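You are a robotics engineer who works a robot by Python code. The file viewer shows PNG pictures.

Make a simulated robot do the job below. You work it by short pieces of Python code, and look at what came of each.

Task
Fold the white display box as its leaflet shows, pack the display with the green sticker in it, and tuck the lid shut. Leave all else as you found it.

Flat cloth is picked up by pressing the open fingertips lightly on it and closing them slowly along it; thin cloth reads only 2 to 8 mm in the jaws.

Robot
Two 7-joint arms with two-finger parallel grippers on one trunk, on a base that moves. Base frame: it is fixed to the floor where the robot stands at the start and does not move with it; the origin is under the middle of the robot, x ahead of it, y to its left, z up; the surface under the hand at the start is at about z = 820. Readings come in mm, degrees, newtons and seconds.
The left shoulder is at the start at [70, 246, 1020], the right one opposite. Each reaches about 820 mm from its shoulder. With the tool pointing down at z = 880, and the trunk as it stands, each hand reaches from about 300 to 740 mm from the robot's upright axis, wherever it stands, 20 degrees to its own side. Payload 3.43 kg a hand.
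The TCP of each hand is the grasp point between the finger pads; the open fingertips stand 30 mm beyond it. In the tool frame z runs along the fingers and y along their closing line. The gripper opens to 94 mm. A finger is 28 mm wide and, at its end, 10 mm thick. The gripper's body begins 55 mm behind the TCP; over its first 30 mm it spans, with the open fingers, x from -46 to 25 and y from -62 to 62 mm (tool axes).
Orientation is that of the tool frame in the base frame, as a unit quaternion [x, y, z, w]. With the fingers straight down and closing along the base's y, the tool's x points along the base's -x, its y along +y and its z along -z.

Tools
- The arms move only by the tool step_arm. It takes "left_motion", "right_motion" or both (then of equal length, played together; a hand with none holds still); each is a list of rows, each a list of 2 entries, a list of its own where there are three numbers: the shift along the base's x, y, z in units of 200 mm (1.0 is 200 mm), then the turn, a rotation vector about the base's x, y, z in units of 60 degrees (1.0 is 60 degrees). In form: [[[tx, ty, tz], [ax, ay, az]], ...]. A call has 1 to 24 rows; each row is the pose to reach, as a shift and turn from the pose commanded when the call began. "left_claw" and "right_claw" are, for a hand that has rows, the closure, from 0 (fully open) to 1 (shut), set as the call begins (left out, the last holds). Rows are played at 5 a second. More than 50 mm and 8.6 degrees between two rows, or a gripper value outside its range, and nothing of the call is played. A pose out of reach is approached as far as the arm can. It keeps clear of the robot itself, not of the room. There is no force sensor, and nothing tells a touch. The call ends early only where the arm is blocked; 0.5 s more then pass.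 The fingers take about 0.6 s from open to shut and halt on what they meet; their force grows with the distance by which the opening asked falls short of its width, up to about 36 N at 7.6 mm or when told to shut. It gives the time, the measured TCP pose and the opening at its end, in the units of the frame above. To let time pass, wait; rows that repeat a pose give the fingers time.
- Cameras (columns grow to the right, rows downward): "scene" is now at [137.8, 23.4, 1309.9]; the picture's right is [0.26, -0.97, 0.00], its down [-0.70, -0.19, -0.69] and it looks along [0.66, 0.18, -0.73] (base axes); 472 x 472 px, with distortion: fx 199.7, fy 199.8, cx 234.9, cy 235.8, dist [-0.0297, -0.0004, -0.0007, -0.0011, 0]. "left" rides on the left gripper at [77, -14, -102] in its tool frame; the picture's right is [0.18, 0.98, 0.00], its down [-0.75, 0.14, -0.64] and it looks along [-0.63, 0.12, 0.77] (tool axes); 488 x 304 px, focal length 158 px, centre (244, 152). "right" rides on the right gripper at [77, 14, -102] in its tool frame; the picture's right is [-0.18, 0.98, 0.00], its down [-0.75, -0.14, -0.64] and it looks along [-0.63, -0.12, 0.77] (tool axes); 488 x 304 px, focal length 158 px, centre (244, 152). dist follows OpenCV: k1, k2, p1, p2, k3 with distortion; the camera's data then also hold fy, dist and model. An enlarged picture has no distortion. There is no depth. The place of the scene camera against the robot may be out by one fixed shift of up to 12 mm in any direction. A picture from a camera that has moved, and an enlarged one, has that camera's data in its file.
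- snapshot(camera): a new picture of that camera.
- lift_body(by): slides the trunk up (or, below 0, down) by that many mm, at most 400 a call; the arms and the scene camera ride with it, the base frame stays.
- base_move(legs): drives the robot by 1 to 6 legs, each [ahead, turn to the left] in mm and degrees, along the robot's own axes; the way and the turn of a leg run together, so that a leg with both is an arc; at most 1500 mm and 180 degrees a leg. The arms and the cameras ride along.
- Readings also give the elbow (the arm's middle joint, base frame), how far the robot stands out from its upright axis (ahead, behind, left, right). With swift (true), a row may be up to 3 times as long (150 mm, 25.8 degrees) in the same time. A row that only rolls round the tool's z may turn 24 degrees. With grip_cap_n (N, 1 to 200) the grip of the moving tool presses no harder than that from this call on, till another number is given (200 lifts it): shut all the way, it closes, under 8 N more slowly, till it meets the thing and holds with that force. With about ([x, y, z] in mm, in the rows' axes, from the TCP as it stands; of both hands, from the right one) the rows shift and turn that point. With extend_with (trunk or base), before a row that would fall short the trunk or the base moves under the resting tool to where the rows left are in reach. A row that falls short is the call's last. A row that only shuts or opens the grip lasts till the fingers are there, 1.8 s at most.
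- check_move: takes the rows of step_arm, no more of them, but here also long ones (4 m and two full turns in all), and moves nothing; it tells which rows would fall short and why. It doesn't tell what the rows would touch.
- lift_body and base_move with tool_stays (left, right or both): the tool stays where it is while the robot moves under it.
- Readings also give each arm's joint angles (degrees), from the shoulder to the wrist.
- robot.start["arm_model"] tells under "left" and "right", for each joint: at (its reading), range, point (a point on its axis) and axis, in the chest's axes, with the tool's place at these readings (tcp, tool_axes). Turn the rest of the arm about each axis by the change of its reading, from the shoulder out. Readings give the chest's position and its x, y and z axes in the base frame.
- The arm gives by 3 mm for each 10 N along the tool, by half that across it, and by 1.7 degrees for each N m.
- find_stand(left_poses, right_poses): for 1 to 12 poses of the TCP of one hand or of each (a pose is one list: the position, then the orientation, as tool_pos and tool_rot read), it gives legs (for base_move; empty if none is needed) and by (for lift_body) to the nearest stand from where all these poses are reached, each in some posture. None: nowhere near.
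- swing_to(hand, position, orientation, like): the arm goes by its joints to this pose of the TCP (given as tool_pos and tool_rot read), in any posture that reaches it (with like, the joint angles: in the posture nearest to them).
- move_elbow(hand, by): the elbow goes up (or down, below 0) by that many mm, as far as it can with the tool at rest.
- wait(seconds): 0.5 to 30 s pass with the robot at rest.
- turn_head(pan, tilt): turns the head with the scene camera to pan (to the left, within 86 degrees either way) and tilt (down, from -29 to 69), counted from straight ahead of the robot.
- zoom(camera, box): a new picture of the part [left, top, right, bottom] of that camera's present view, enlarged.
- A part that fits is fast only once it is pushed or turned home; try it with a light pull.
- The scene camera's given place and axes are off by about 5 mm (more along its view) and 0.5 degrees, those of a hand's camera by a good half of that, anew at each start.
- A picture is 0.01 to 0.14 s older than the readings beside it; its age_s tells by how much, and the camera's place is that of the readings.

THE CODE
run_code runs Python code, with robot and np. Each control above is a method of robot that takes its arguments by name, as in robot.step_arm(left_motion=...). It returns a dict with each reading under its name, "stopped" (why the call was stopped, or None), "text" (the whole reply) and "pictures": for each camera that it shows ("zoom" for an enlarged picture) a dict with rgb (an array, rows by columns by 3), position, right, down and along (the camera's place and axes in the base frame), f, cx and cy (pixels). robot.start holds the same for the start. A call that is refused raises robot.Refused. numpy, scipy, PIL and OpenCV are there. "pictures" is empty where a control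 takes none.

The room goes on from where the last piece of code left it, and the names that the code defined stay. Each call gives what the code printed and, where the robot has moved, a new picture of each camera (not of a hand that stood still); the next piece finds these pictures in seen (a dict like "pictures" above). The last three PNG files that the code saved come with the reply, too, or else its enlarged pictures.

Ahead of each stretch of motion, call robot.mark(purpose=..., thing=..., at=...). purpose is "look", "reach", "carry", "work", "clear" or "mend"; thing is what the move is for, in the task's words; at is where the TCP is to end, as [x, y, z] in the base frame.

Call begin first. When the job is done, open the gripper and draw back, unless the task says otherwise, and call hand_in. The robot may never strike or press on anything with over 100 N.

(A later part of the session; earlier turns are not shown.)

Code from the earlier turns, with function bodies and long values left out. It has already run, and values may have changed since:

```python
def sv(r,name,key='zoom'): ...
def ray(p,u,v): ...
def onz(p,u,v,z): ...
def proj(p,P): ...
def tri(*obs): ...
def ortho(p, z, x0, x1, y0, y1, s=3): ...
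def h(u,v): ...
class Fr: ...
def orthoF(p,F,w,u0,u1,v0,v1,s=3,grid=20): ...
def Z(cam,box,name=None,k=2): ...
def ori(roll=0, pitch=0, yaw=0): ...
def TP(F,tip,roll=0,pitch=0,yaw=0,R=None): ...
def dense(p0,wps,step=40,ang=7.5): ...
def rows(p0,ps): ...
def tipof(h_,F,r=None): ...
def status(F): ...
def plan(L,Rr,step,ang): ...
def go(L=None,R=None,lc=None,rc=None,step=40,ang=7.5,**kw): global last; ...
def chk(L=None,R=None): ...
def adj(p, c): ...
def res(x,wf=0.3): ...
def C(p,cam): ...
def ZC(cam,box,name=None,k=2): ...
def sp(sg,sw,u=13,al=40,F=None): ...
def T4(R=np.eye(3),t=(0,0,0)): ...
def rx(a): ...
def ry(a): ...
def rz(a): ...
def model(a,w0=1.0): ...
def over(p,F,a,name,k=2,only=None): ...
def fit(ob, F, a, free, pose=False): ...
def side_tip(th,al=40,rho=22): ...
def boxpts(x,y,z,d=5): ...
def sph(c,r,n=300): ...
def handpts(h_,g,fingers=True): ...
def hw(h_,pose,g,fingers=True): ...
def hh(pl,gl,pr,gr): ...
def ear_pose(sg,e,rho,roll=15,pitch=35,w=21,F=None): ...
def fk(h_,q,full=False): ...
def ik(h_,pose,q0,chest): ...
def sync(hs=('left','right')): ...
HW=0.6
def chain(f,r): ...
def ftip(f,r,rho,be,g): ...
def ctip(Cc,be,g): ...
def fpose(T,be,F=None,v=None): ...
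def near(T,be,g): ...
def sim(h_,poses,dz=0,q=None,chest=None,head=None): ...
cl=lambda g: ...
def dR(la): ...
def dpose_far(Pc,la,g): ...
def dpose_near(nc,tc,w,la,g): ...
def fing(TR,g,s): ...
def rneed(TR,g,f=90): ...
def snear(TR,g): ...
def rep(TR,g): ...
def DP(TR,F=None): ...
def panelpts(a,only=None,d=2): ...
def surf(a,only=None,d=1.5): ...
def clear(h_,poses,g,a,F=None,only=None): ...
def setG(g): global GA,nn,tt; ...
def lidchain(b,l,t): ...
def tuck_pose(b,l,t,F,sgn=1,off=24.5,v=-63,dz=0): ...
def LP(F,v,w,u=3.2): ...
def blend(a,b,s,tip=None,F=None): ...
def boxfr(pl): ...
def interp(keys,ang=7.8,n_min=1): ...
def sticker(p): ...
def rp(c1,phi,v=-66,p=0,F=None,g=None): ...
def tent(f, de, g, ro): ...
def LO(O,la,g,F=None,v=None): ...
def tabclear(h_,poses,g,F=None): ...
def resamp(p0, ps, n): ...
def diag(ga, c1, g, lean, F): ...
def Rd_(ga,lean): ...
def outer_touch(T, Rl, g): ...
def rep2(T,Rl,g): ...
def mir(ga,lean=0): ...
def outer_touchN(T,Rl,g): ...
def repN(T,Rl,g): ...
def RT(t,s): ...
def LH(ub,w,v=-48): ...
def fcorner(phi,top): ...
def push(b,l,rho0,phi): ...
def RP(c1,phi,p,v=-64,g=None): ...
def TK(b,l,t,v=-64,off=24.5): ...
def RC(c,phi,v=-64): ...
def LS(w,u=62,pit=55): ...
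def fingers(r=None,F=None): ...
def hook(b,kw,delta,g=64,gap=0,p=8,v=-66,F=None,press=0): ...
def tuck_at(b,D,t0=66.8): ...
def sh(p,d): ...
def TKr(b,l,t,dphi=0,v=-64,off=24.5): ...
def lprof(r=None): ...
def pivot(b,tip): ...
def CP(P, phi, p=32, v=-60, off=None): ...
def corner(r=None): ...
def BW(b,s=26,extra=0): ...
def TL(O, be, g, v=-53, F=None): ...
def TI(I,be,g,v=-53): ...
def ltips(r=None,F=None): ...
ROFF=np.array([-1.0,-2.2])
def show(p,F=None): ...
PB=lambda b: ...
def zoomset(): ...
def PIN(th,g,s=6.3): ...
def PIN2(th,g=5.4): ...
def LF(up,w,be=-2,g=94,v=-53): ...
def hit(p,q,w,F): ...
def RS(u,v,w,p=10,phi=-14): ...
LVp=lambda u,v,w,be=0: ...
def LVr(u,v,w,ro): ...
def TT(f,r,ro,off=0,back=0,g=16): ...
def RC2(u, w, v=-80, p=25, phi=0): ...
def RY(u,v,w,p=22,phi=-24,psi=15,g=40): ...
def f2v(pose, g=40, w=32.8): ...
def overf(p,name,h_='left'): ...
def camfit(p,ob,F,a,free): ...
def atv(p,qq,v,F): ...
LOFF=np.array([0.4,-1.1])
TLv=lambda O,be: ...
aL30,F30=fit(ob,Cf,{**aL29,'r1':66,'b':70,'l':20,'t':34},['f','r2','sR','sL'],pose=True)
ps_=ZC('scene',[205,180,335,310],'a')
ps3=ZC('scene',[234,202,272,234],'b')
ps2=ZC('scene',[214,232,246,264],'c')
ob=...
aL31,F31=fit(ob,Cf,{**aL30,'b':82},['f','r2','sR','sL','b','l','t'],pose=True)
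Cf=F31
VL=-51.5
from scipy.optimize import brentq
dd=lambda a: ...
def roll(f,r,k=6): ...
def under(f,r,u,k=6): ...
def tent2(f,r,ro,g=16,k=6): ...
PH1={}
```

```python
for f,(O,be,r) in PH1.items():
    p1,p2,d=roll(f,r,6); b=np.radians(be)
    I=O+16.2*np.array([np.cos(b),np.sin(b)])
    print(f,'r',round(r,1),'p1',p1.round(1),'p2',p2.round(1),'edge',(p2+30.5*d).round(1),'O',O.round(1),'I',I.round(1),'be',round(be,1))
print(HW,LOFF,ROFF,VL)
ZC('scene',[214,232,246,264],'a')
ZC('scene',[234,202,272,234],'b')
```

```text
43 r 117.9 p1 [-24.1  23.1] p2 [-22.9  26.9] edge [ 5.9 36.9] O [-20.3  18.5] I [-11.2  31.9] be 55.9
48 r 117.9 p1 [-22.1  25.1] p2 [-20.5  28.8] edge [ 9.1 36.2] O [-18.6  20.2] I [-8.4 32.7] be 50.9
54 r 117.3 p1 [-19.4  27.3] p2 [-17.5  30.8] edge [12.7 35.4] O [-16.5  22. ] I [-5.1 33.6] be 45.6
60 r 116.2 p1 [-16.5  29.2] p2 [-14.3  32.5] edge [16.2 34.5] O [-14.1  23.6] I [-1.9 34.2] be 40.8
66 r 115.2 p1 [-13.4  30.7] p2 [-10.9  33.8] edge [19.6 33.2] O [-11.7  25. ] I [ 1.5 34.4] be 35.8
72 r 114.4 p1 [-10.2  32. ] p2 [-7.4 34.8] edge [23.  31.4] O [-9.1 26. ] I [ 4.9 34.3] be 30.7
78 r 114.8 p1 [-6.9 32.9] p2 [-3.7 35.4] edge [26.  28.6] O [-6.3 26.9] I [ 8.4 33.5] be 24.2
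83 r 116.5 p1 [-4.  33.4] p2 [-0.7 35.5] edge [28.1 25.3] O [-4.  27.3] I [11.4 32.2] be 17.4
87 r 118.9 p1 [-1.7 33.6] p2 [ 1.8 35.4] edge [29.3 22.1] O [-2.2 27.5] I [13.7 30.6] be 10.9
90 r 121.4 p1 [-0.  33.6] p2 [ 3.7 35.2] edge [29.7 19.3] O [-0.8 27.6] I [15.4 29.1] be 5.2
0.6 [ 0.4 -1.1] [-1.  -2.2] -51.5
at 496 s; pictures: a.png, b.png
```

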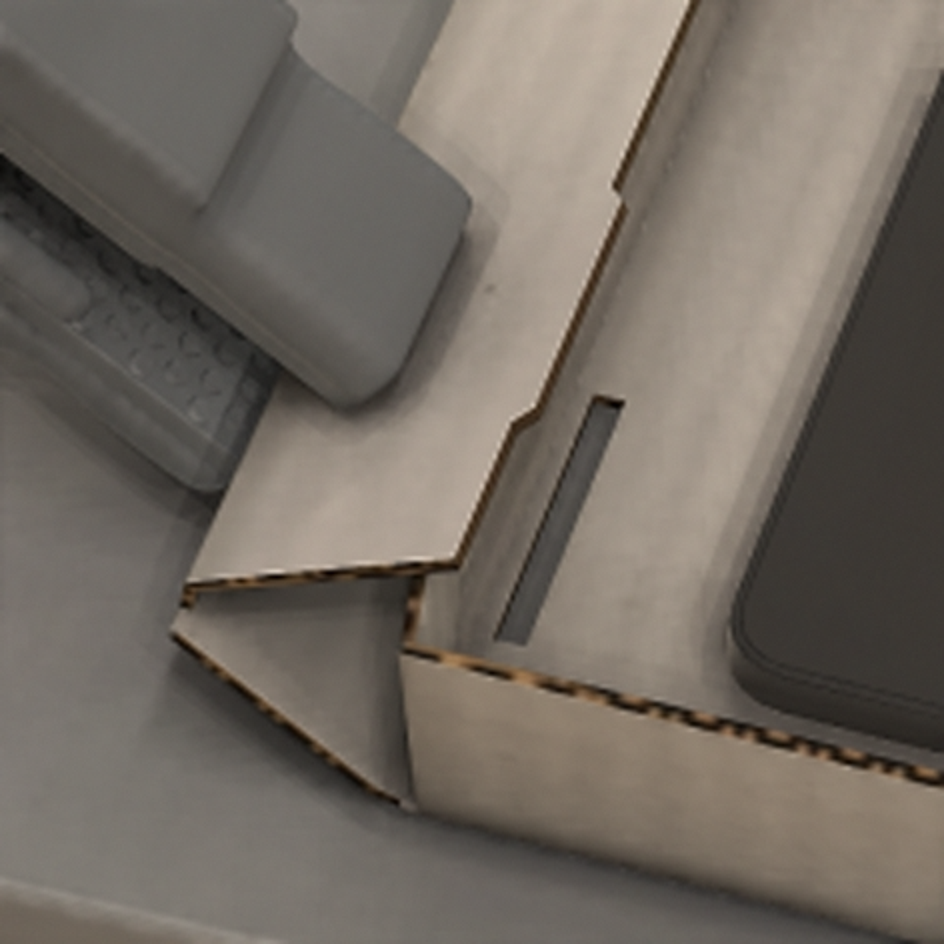

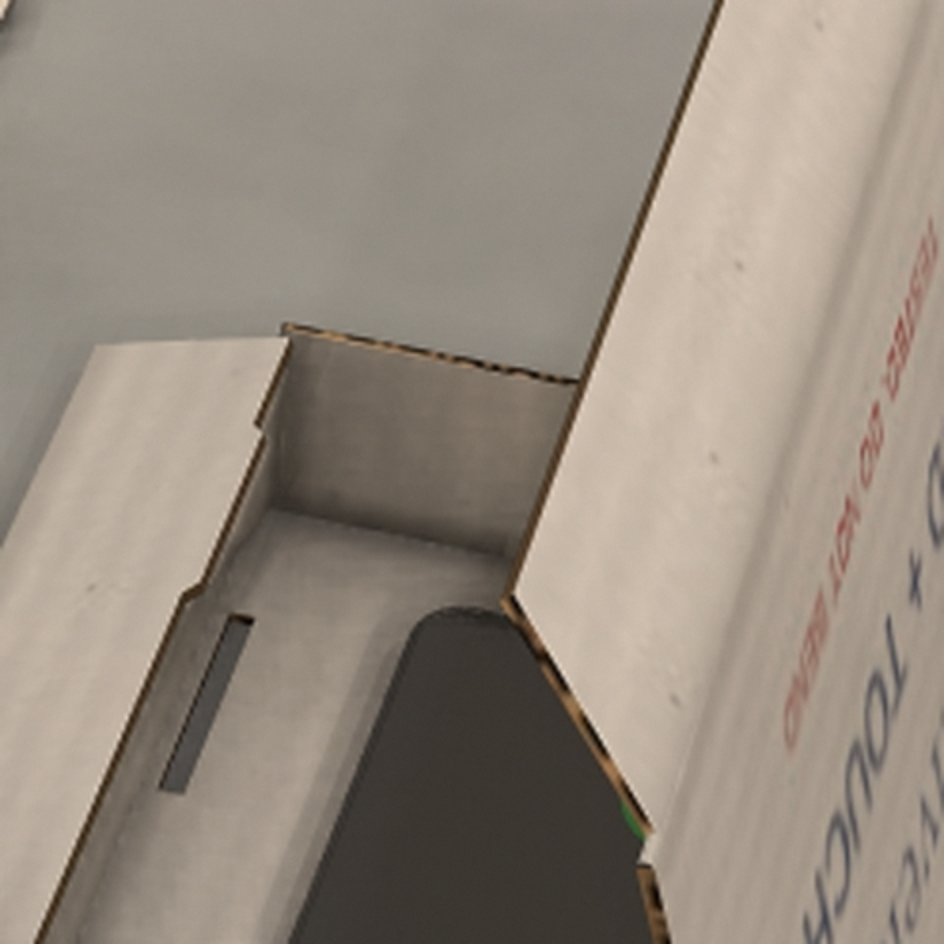

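```python
robot.mark(purpose='work',thing='front wall of the display box',at=TLv(*PH1[54][:2])[0].round(0).tolist())
go(L=[TLv(*PH1[f][:2]) for f in (43,48,54)],step=4,ang=3)
status(Cf); print(ltips())
pA=ZC('scene',[214,232,246,264],'a')
pB=ZC('scene',[234,202,272,234],'b')
pC=ZC('scene',[205,180,335,310],'c')
```

```text
left tip [-12.  -54.2  26.7] err [-1.4 -2.8  0.1] [0.2 0.3 0. ] w 16.1 q [75.1, 59.7, 106.2, 97.4, -34.5, -82.5, -128.1]
right tip [124.4 -74.4  19.2] err [-0.8 -3.3  1.1] [-0.1  0.2  0. ] w 0.0 q [106.2, 1.8, 55.5, 119.8, -24.8, 130.6, -79.7]
t 497.8 chest [16.7, 9.5, 1018.3] stopped None
[array([-17.6, -54.2,  21. ]), array([ -6.3, -54.3,  32.4])]
at 498 s; pictures: scene, left, a.png, b.png, c.png
```

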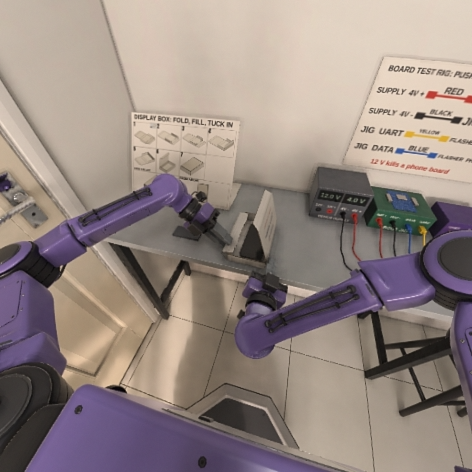

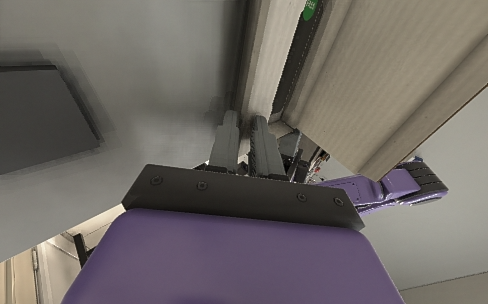

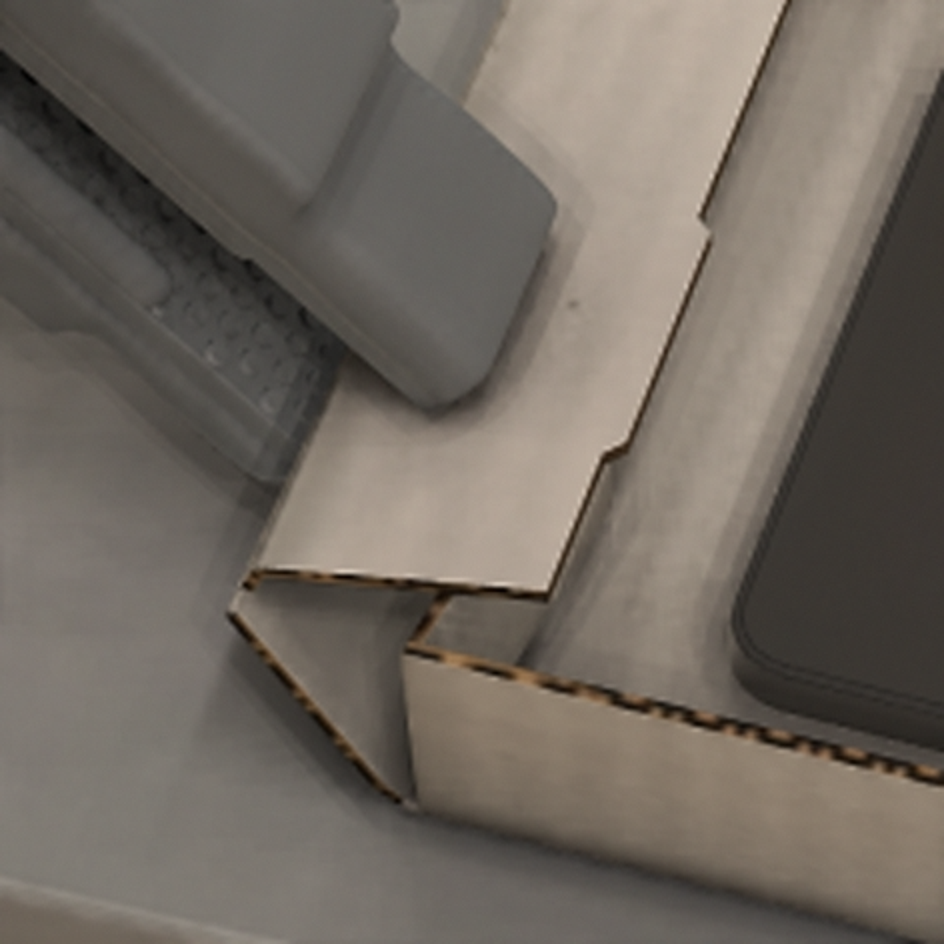

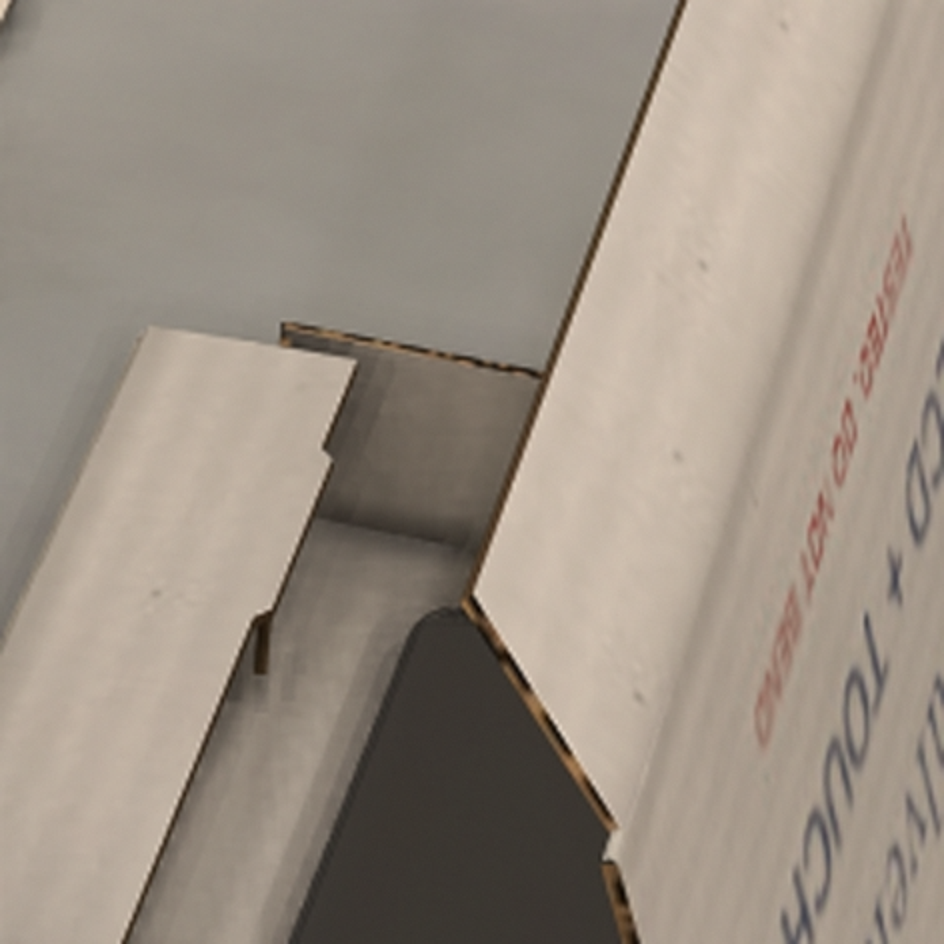

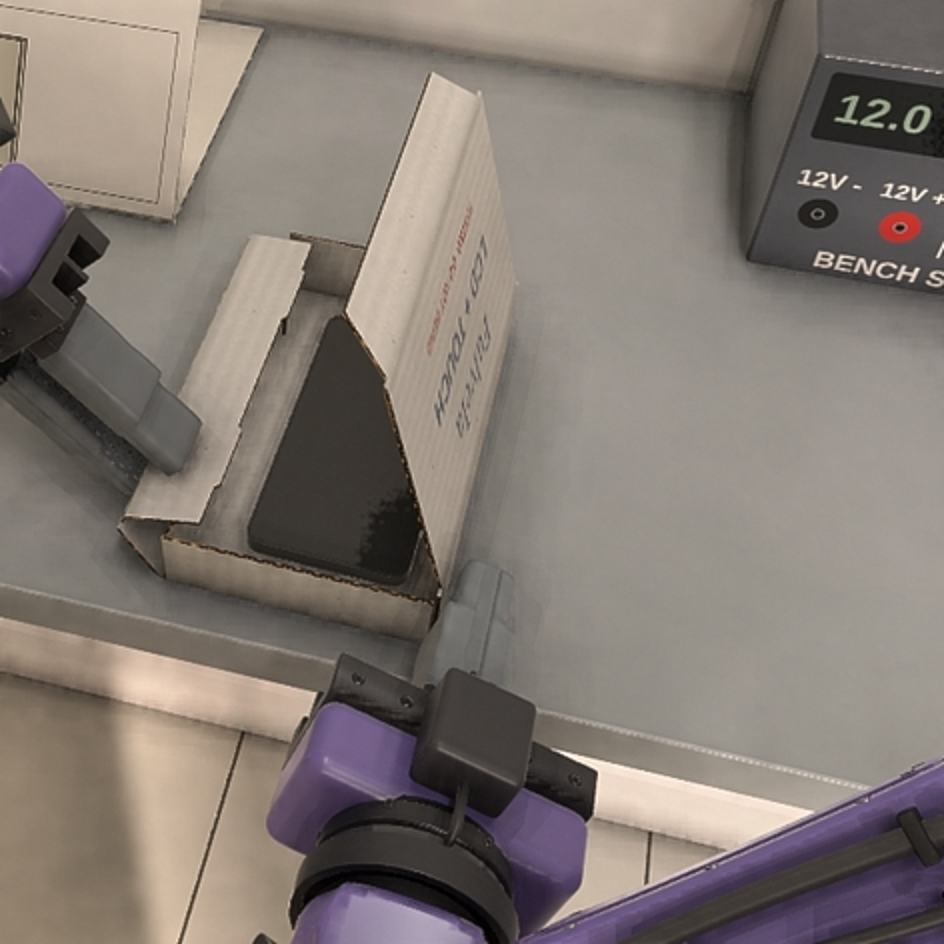

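```python
ob=[(pA,'front',0,(408,808)),(pA,'front',1,(230,615)),(pA,'inner',0,(252,573)),(pA,'inner',1,(547,597)),(pA,'sideR',1,(405,650)),
    (pB,'inner',11,(150,327)),(pB,'inner',10,(356,361)),(pB,'sideL',1,(283,326))]
a32,F32=fit(ob,Cf,aL31,['f','r2','sR','sL'],pose=True)
print(a32)
print(hit(pA,(445,595),32.3,F32))
print(under(a32['f'],a32['r1']+a32['r2'],1.5))
over(pA,F32,a32,'a',only=['front','inner','side','ear','ridge']); overf(pA,'a')
ZC('right',[400,10,488,100],'b')
```

```text
{'f': 55.4, 'r2': 51.4, 'sR': 82.9, 'sL': 86.2, 'du': 0.6, 'dv': 0.2, 'dth': 0.2} res mm [0.1, 0.3, -0.1, -0.4, 0.5, -0.0, -0.2, -0.1, -0.1, -0.0, -0.0, 0.2, -0.1, 0.2, 0.0, 0.0]
{'sR': np.float64(82.8641991577277), 'sL': np.float64(86.2037683230892), 'eR': np.float64(74.7592854688225), 'eL': 78, 'f': np.float64(55.421515584420256), 'r1': 66, 'r2': np.float64(51.413143893554654), 'b': np.float64(84.45045903169407), 'l': np.float64(19.61010729919512), 't': np.float64(34.21153077667969)}
[  3.  -89.1  32.3]
32.76489156904003
at 498 s; pictures: a.png, b.png
```

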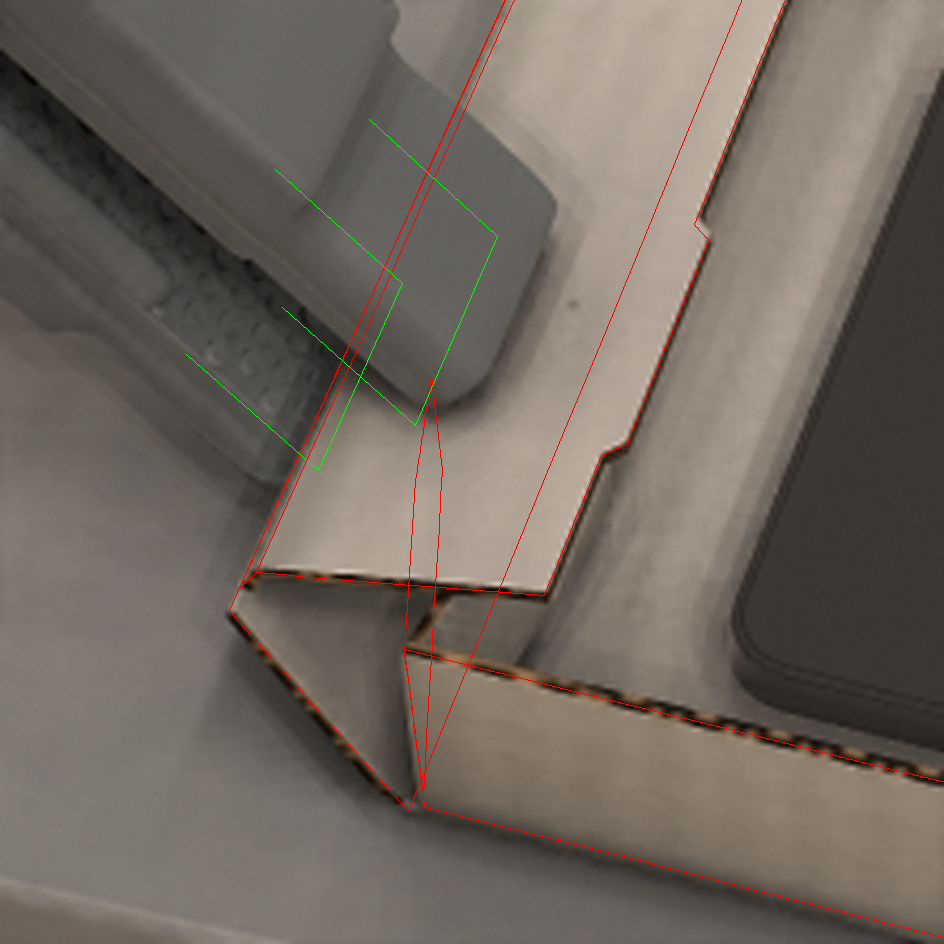

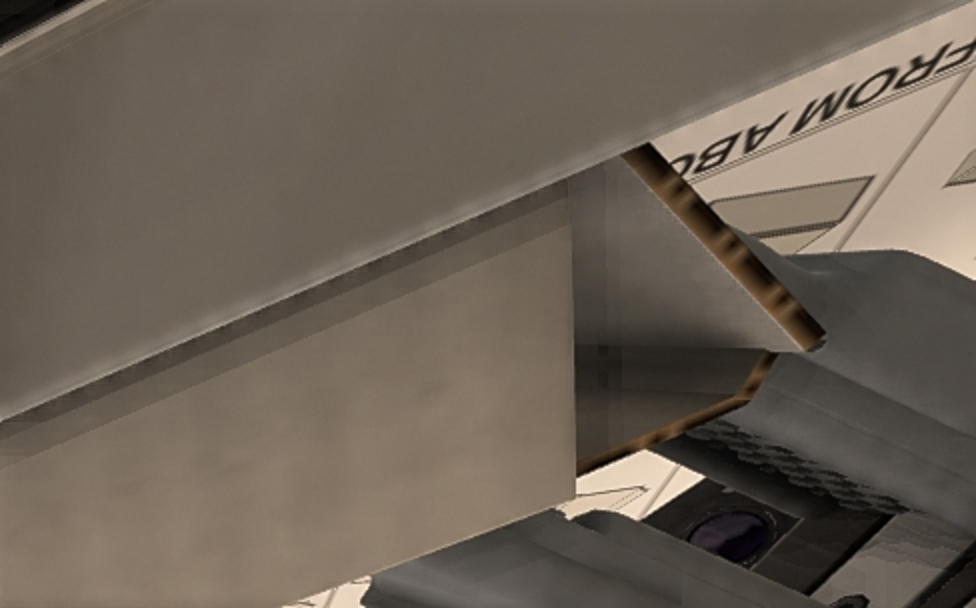

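```python
pD=ZC('scene',[238,214,254,230],'b')
pE=ZC('scene',[222,244,238,260],'a')
a33,_=fit([(pB,'earL',1,(260,673))],F32,a32,['eL'])
for e in (85,90,95,100,105,110):
    P=model({**a32,'eR':e})['earR']; q=P[4]+(P[3]-P[4])*0.35
    print(e,(proj(pA,F32.w(np.array([P[4],q,P[1],P[0]])))*2+.5).round(0).tolist())
```

```text
{'eL': 102.6} res mm [-0.0, 0.7]
85 [[405.0, 654.0], [421.0, 594.0], [508.0, 475.0], [423.0, 795.0]]
90 [[405.0, 654.0], [427.0, 595.0], [539.0, 481.0], [423.0, 795.0]]
95 [[405.0, 654.0], [433.0, 597.0], [570.0, 490.0], [423.0, 795.0]]
100 [[405.0, 654.0], [439.0, 599.0], [600.0, 501.0], [423.0, 795.0]]
105 [[405.0, 654.0], [444.0, 601.0], [628.0, 514.0], [423.0, 795.0]]
110 [[405.0, 654.0], [449.0, 604.0], [655.0, 529.0], [423.0, 795.0]]
at 498 s; pictures: b.png, a.png
```

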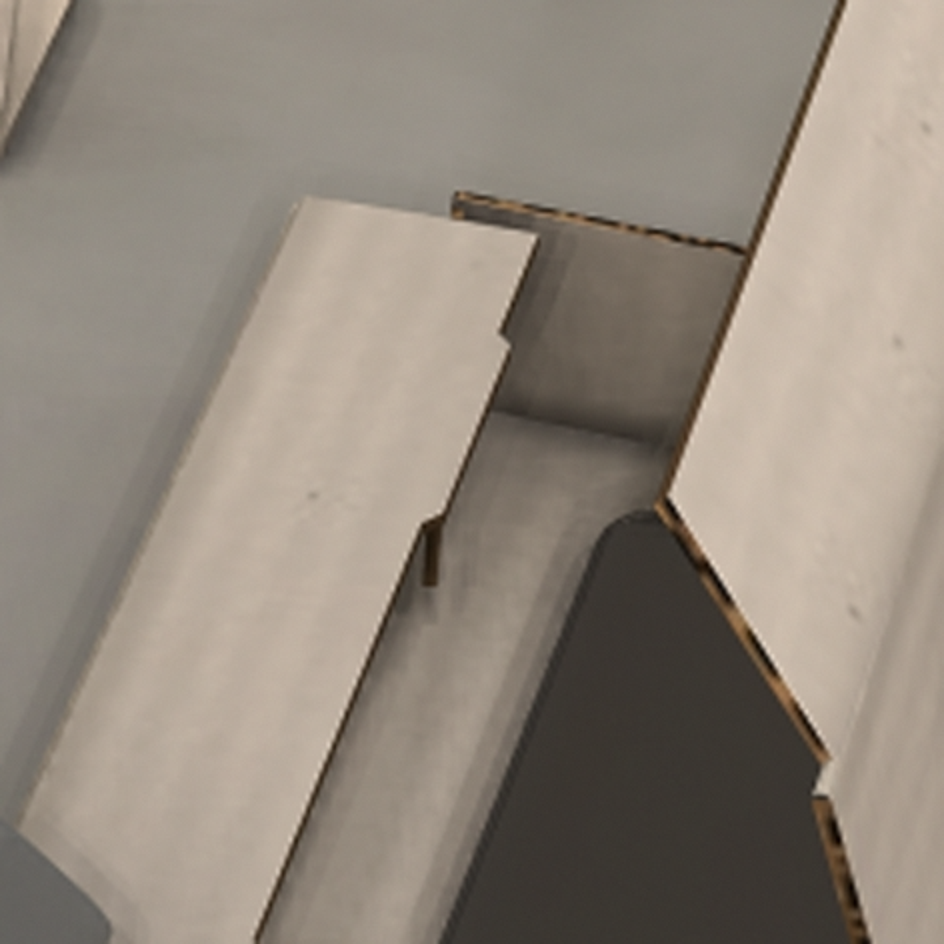

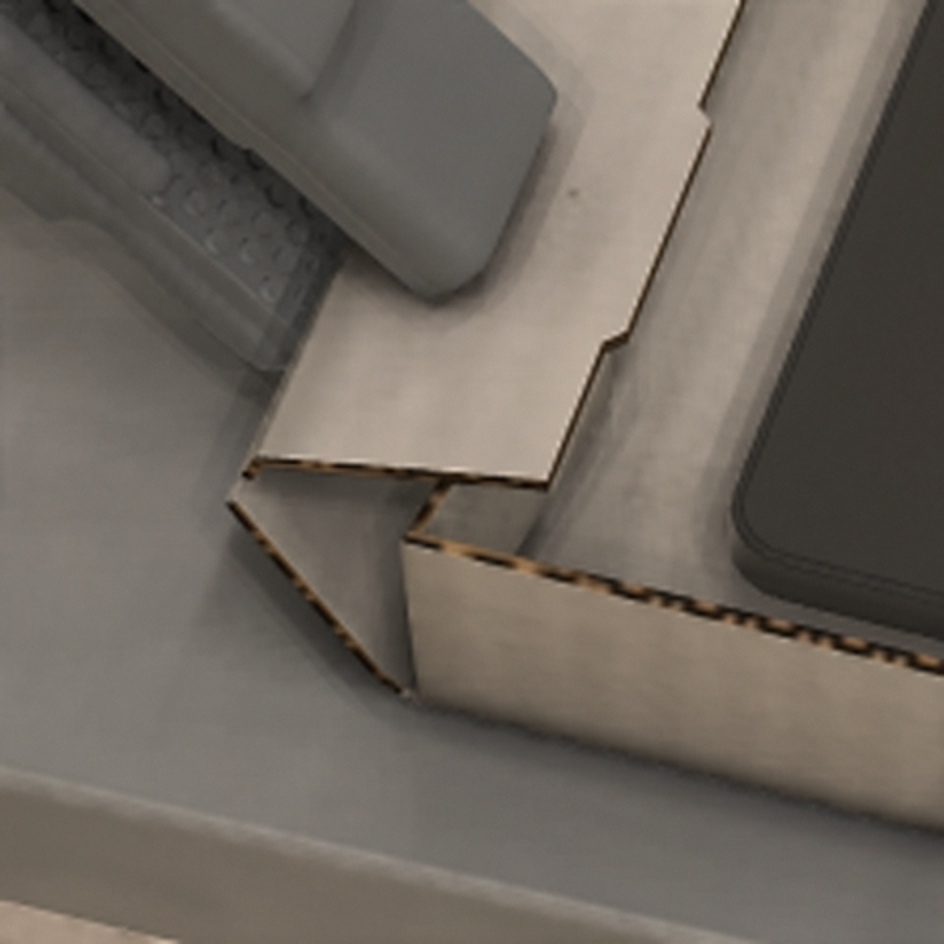

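```python
def P1(f,back=0):
    O,be,r=PH1[f]; b=np.radians(be)
    return TLv(O+back*np.array([-np.sin(b),np.cos(b)]),be)
robot.mark(purpose='work',thing='front wall of the display box',at=P1(66)[0].round(0).tolist())
go(L=[P1(60,0.3),P1(66,0.3)],step=4,ang=3)
status(Cf); print(ltips())
pA=ZC('scene',[214,232,246,264],'a')
pB=ZC('scene',[234,202,272,234],'b')
```

```text
left tip [ -5.9 -54.2  28. ] err [-1.  -2.9 -0.9] [0.4 0.  0.1] w 16.0 q [81.2, 56.8, 102.5, 99.0, -40.6, -87.1, -118.1]
right tip [124.5 -74.4  19.1] err [-0.8 -3.3  1.1] [-0.2  0.1 -0.2] w 0.0 q [106.2, 1.8, 55.5, 119.9, -24.8, 130.6, -79.7]
t 499.1 chest [17.1, 9.6, 1018.3] stopped None
[array([-12.4, -54.2,  23.3]), array([  0.6, -54.2,  32.6])]
at 499 s; pictures: scene, left, a.png, b.png
```

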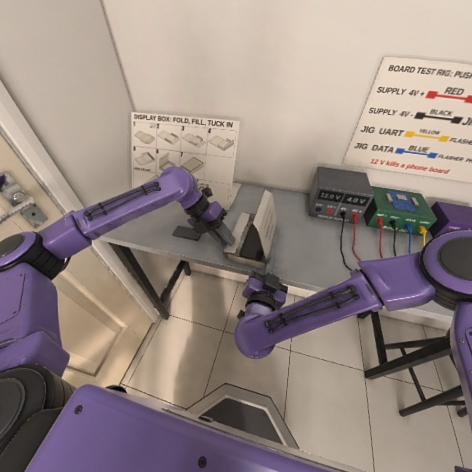

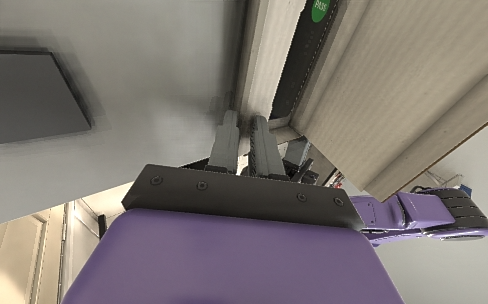

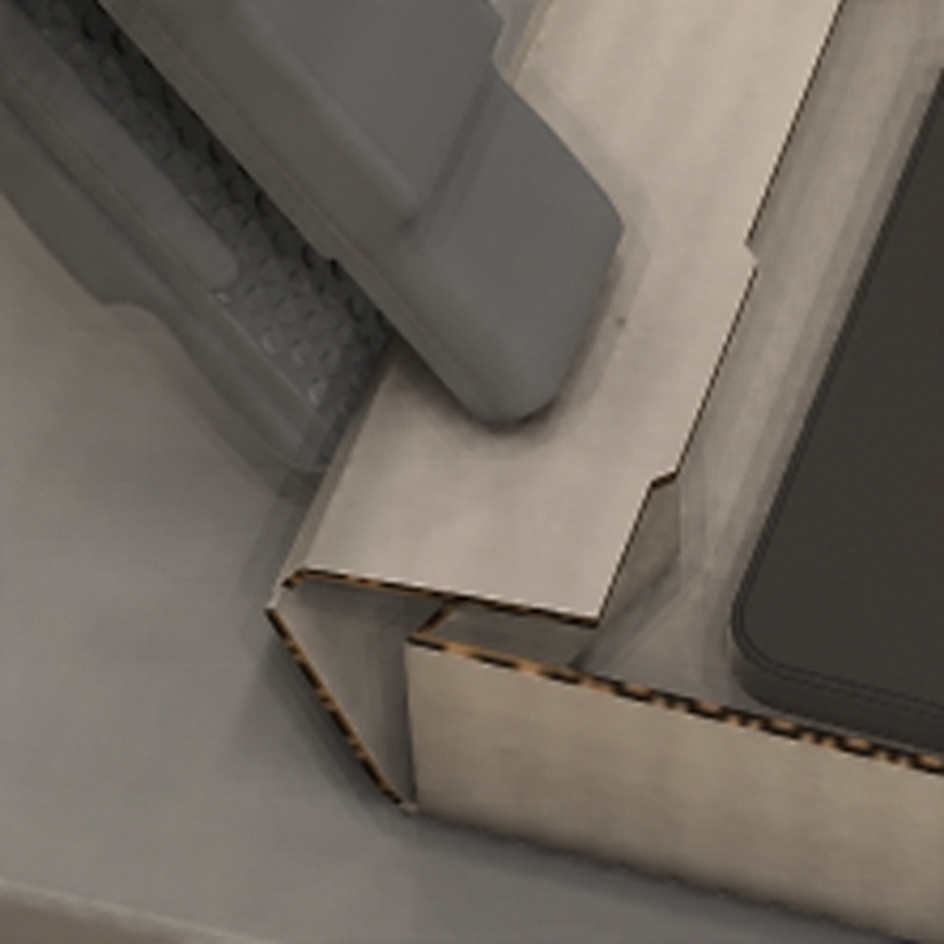

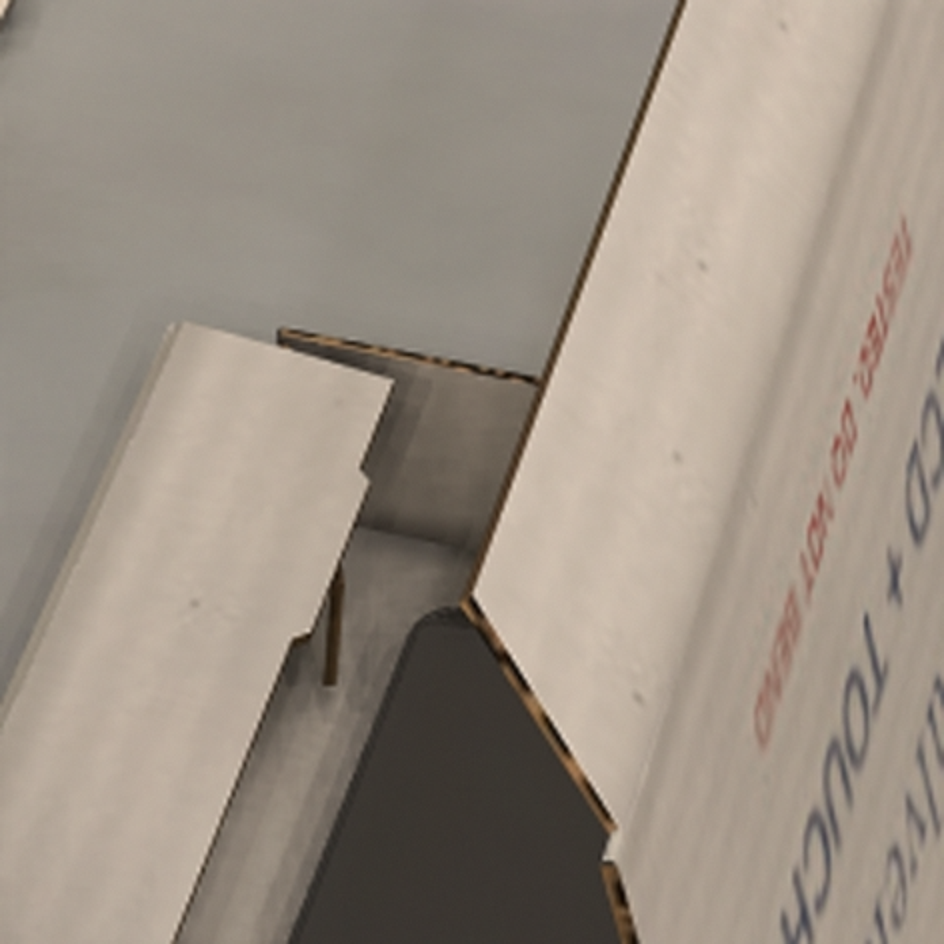

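```python
ob=[(pA,'front',0,(408,808)),(pA,'front',1,(268,608)),(pA,'inner',0,(300,573)),(pA,'inner',1,(597,621)),(pA,'sideR',1,(410,640)),
    (pB,'inner',11,(182,322)),(pB,'inner',10,(393,380)),(pB,'sideL',1,(279,330)),(pB,'earL',1,(329,684)),(pA,'earR',1,(678,562))]
a33,F33=fit(ob,F32,{**a32,'eL':110,'eR':110},['f','r1','r2','sR','sL','eL','eR'],pose=False)
print(under(a33['f'],a33['r1']+a33['r2'],10))
over(pA,F33,a33,'a',only=['front','inner','side','ear','ridge']); overf(pA,'a')
over(pB,F33,a33,'b',only=['front','inner','side','ear','ridge'])
ZC('right',[400,10,488,100],'c')
```

```text
{'f': 64.7, 'r1': 66.8, 'r2': 49.1, 'sR': 86.2, 'sL': 88.0, 'eL': 116.4, 'eR': 115.2} res mm [-0.1, 0.5, 0.0, -0.2, 0.1, -0.1, -0.3, -0.0, -0.2, -0.4, 0.3, 0.1, -0.2, 0.0, 0.2, 0.0, 0.0, 0.0, 0.3, -0.5]
32.58992812446347
at 499 s; pictures: a.png, b.png, c.png
```

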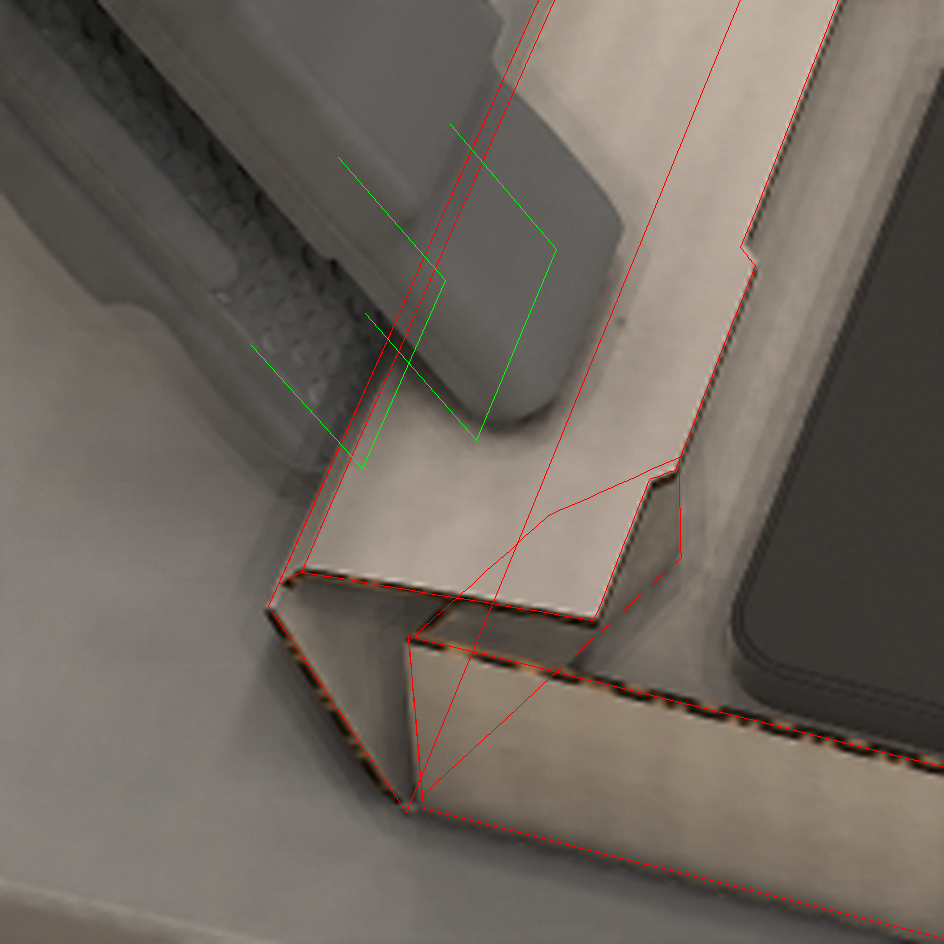

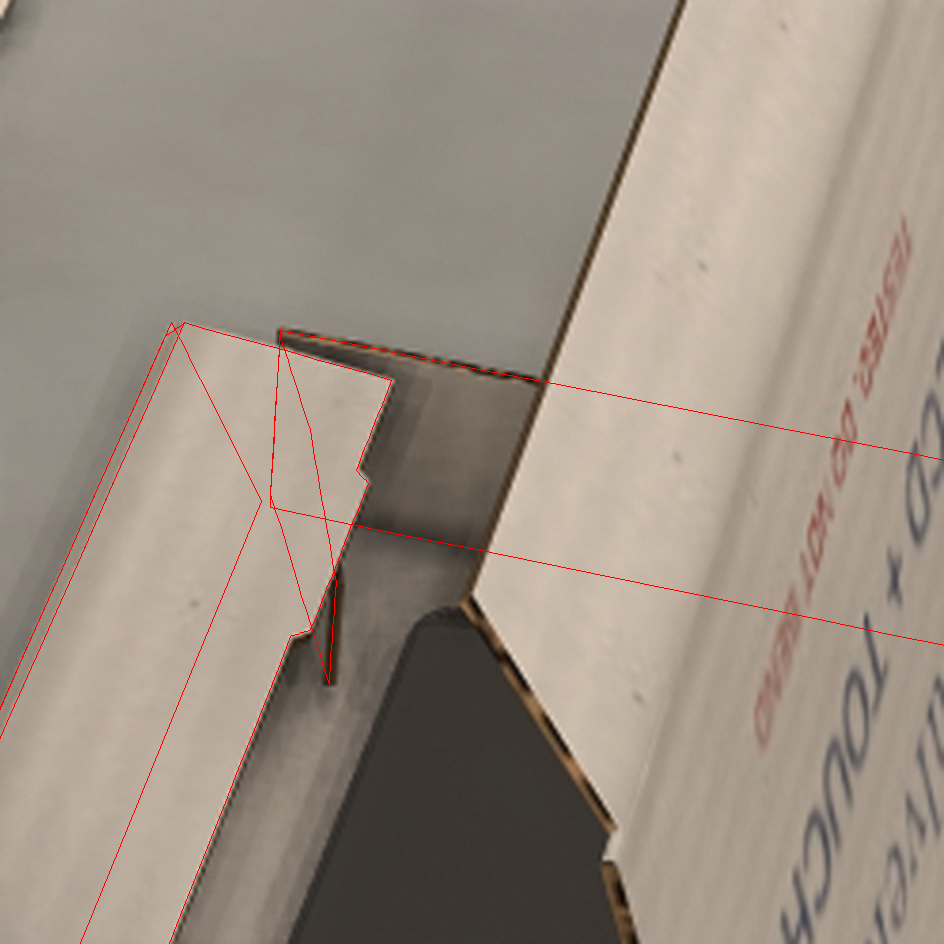

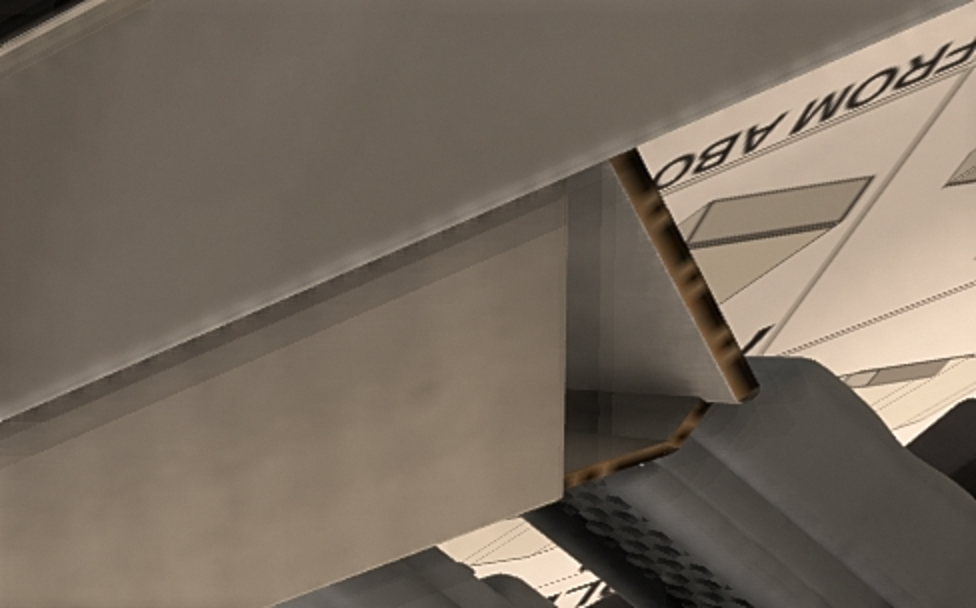

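```python
from scipy.optimize import brentq
PH2={}
for f,(uu,ww) in {67:(10,33.4),72:(10,33.4),78:(9,33.4),83:(8,33.3),87:(7.5,33.2),90:(7,33.3)}.items():
    r=brentq(lambda r:under(f,r,uu)-ww,180-f-20,180-f+50)
    O,be,rho,I=tent2(f,r,27,16.2)
    PH2[f]=(O,be,r); p1,p2,d=roll(f,r)
    print(f,'r',round(r,1),'de',round(f+r-180,1),'p2',p2.round(1),'O',O.round(1),'I',I.round(1),'be',round(be,1),'rho',round(rho,1))
def P2(f,back=0.3):
    O,be,r=PH2[f]; b=np.radians(be)
    return TLv(O+back*np.array([-np.sin(b),np.cos(b)]),be)
robot.mark(purpose='work',thing='front wall of the display box',at=P2(78)[0].round(0).tolist())
go(L=[P2(67),P2(72),P2(78)],step=4,ang=3)
status(Cf); print(ltips())
pA=ZC('scene',[214,232,246,264],'a')
pB=ZC('scene',[234,202,272,234],'b')
```

```text
67 r 112.8 de -0.2 p2 [-10.4  34.1] O [-11.2  25.2] I [ 1.7 34.9] be 36.8 rho 12.1
72 r 110.5 de 2.5 p2 [-7.5 34.9] O [-9.1 26. ] I [ 4.3 35.1] be 34.2 rho 11.8
78 r 108.2 de 6.2 p2 [-3.9 35.6] O [-6.3 26.9] I [ 7.6 35.1] be 30.4 rho 11.5
83 r 107.9 de 10.9 p2 [-0.8 35.8] O [-4.  27.3] I [10.6 34.3] be 25.7 rho 11.5
87 r 109.3 de 16.3 p2 [ 1.7 35.7] O [-2.2 27.5] I [13.  33.1] be 20.3 rho 11.6
90 r 111.7 de 21.7 p2 [ 3.5 35.5] O [-0.8 27.6] I [14.9 31.8] be 14.9 rho 11.9
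left tip [  0.1 -53.7  28.6] err [-0.6 -2.3 -1.4] [-0.   0.5  0.2] w 16.5 q [85.0, 54.0, 99.9, 99.3, -43.0, -90.6, -112.2]
right tip [124.5 -74.3  19.1] err [-0.6 -3.2  1.1] [-0.2  0.2  0. ] w 0.0 q [106.2, 1.8, 55.5, 119.9, -24.8, 130.6, -79.7]
t 500.3 chest [17.1, 9.6, 1018.3] stopped None
[array([ -7.1, -53.8,  24.5]), array([  7.2, -53.7,  32.7])]
at 500 s; pictures: scene, left, a.png, b.png
```

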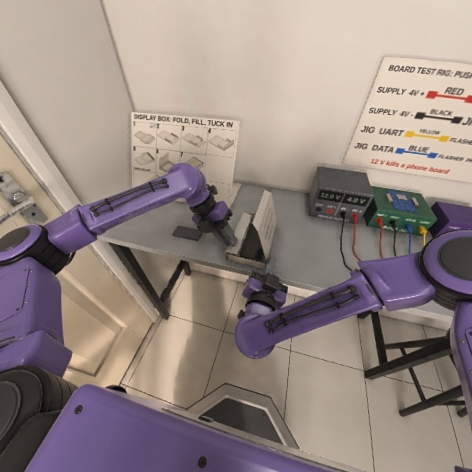

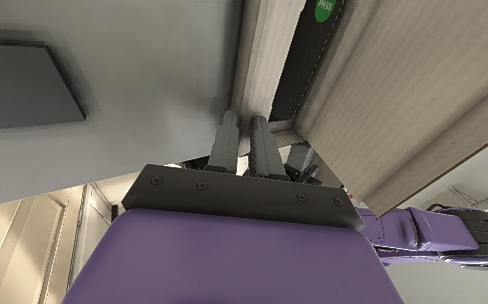

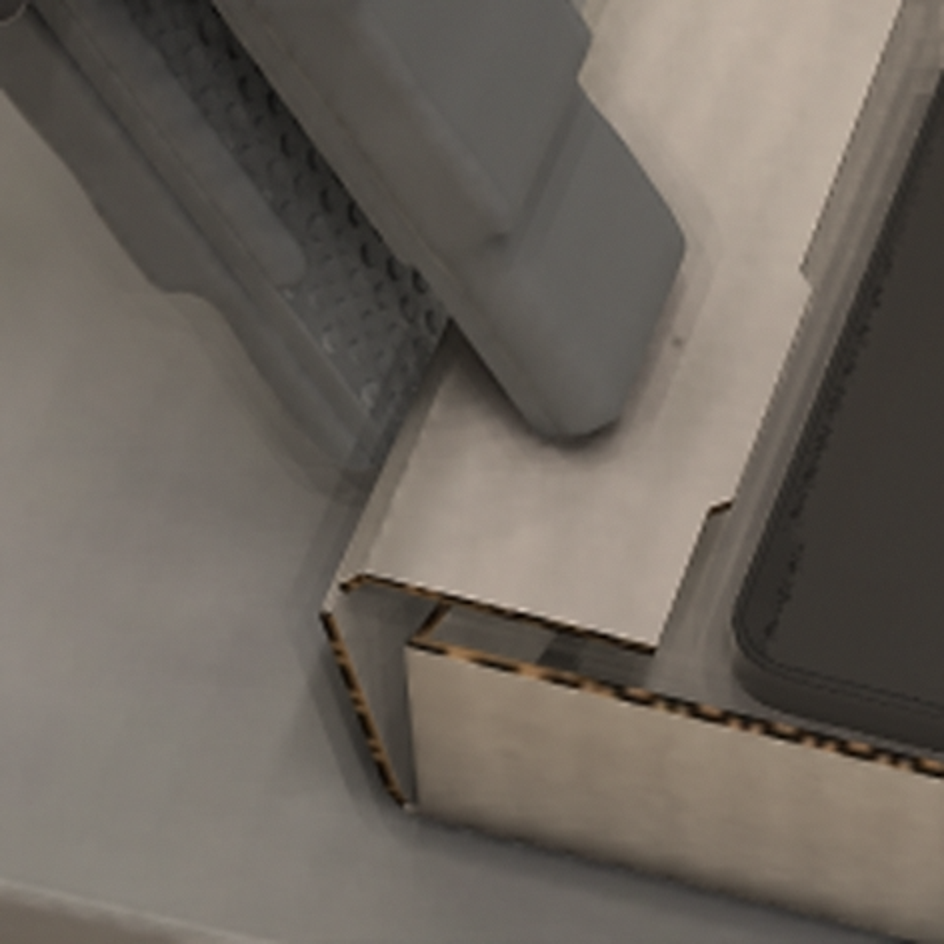

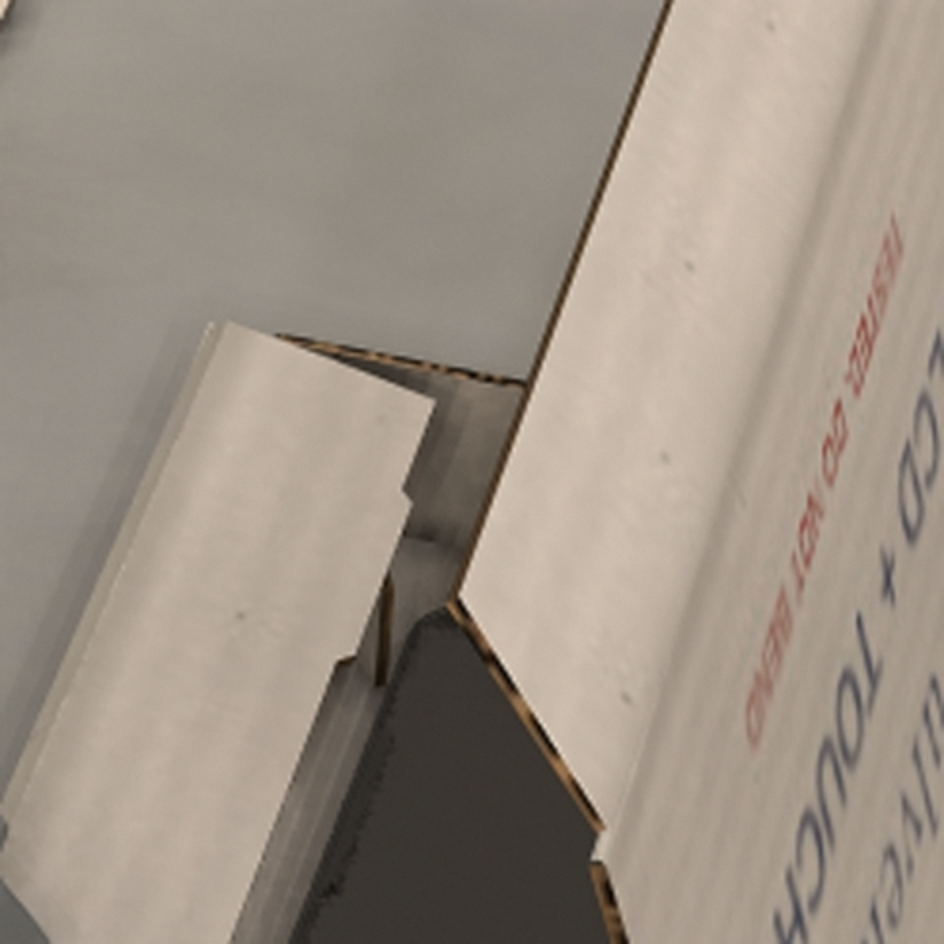

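```python
ob=[(pA,'front',0,(408,808)),(pA,'front',1,(324,613)),(pA,'inner',0,(360,578)),(pA,'inner',1,(657,648)),(pA,'sideR',1,(410,643)),
    (pB,'inner',11,(227,322)),(pB,'inner',10,(434,401)),(pB,'sideL',1,(277,336)),(pB,'earL',1,(381,684))]
a34,F34=fit(ob,F32,{**a33,'eL':125,'eR':108},['f','r1','r2','sR','sL','eL'],pose=False)
print([round(under(a34['f'],a34['r1']+a34['r2'],u),1) for u in (2,5,8,11,14)])
P=model(a34); print(P['earL'].round(1)); print(P['inner'][[0,1]].round(1))
over(pA,F34,a34,'a',only=['front','inner','side','ear','ridge']); overf(pA,'a')
over(pB,F34,a34,'b',only=['front','inner','side','ear','ridge'])
pL=ZC('left',[200,10,330,140],'c')
```

```text
{'f': 75.6, 'r1': 65.5, 'r2': 46.6, 'sR': 85.0, 'sL': 90.6, 'eL': 126.8} res mm [0.0, 0.5, -0.1, -0.6, 0.1, -0.1, -0.5, 0.0, -0.3, -0.1, 0.4, 0.1, 0.1, -0.1, 0.2, 0.1, -0.0, -0.0]
[np.float64(33.5), np.float64(33.1), np.float64(32.7), np.float64(32.3), np.float64(31.9)]
[[ 1.5 93.5  3.5]
 [26.1 60.7  3.2]
 [26.1 60.5 21.7]
 [14.1 76.4 32.1]
 [ 1.5 93.2 32.3]]
[[ -5.1 -91.5  35.5]
 [ 25.1 -88.5  31.4]]
at 500 s; pictures: a.png, b.png, c.png
```

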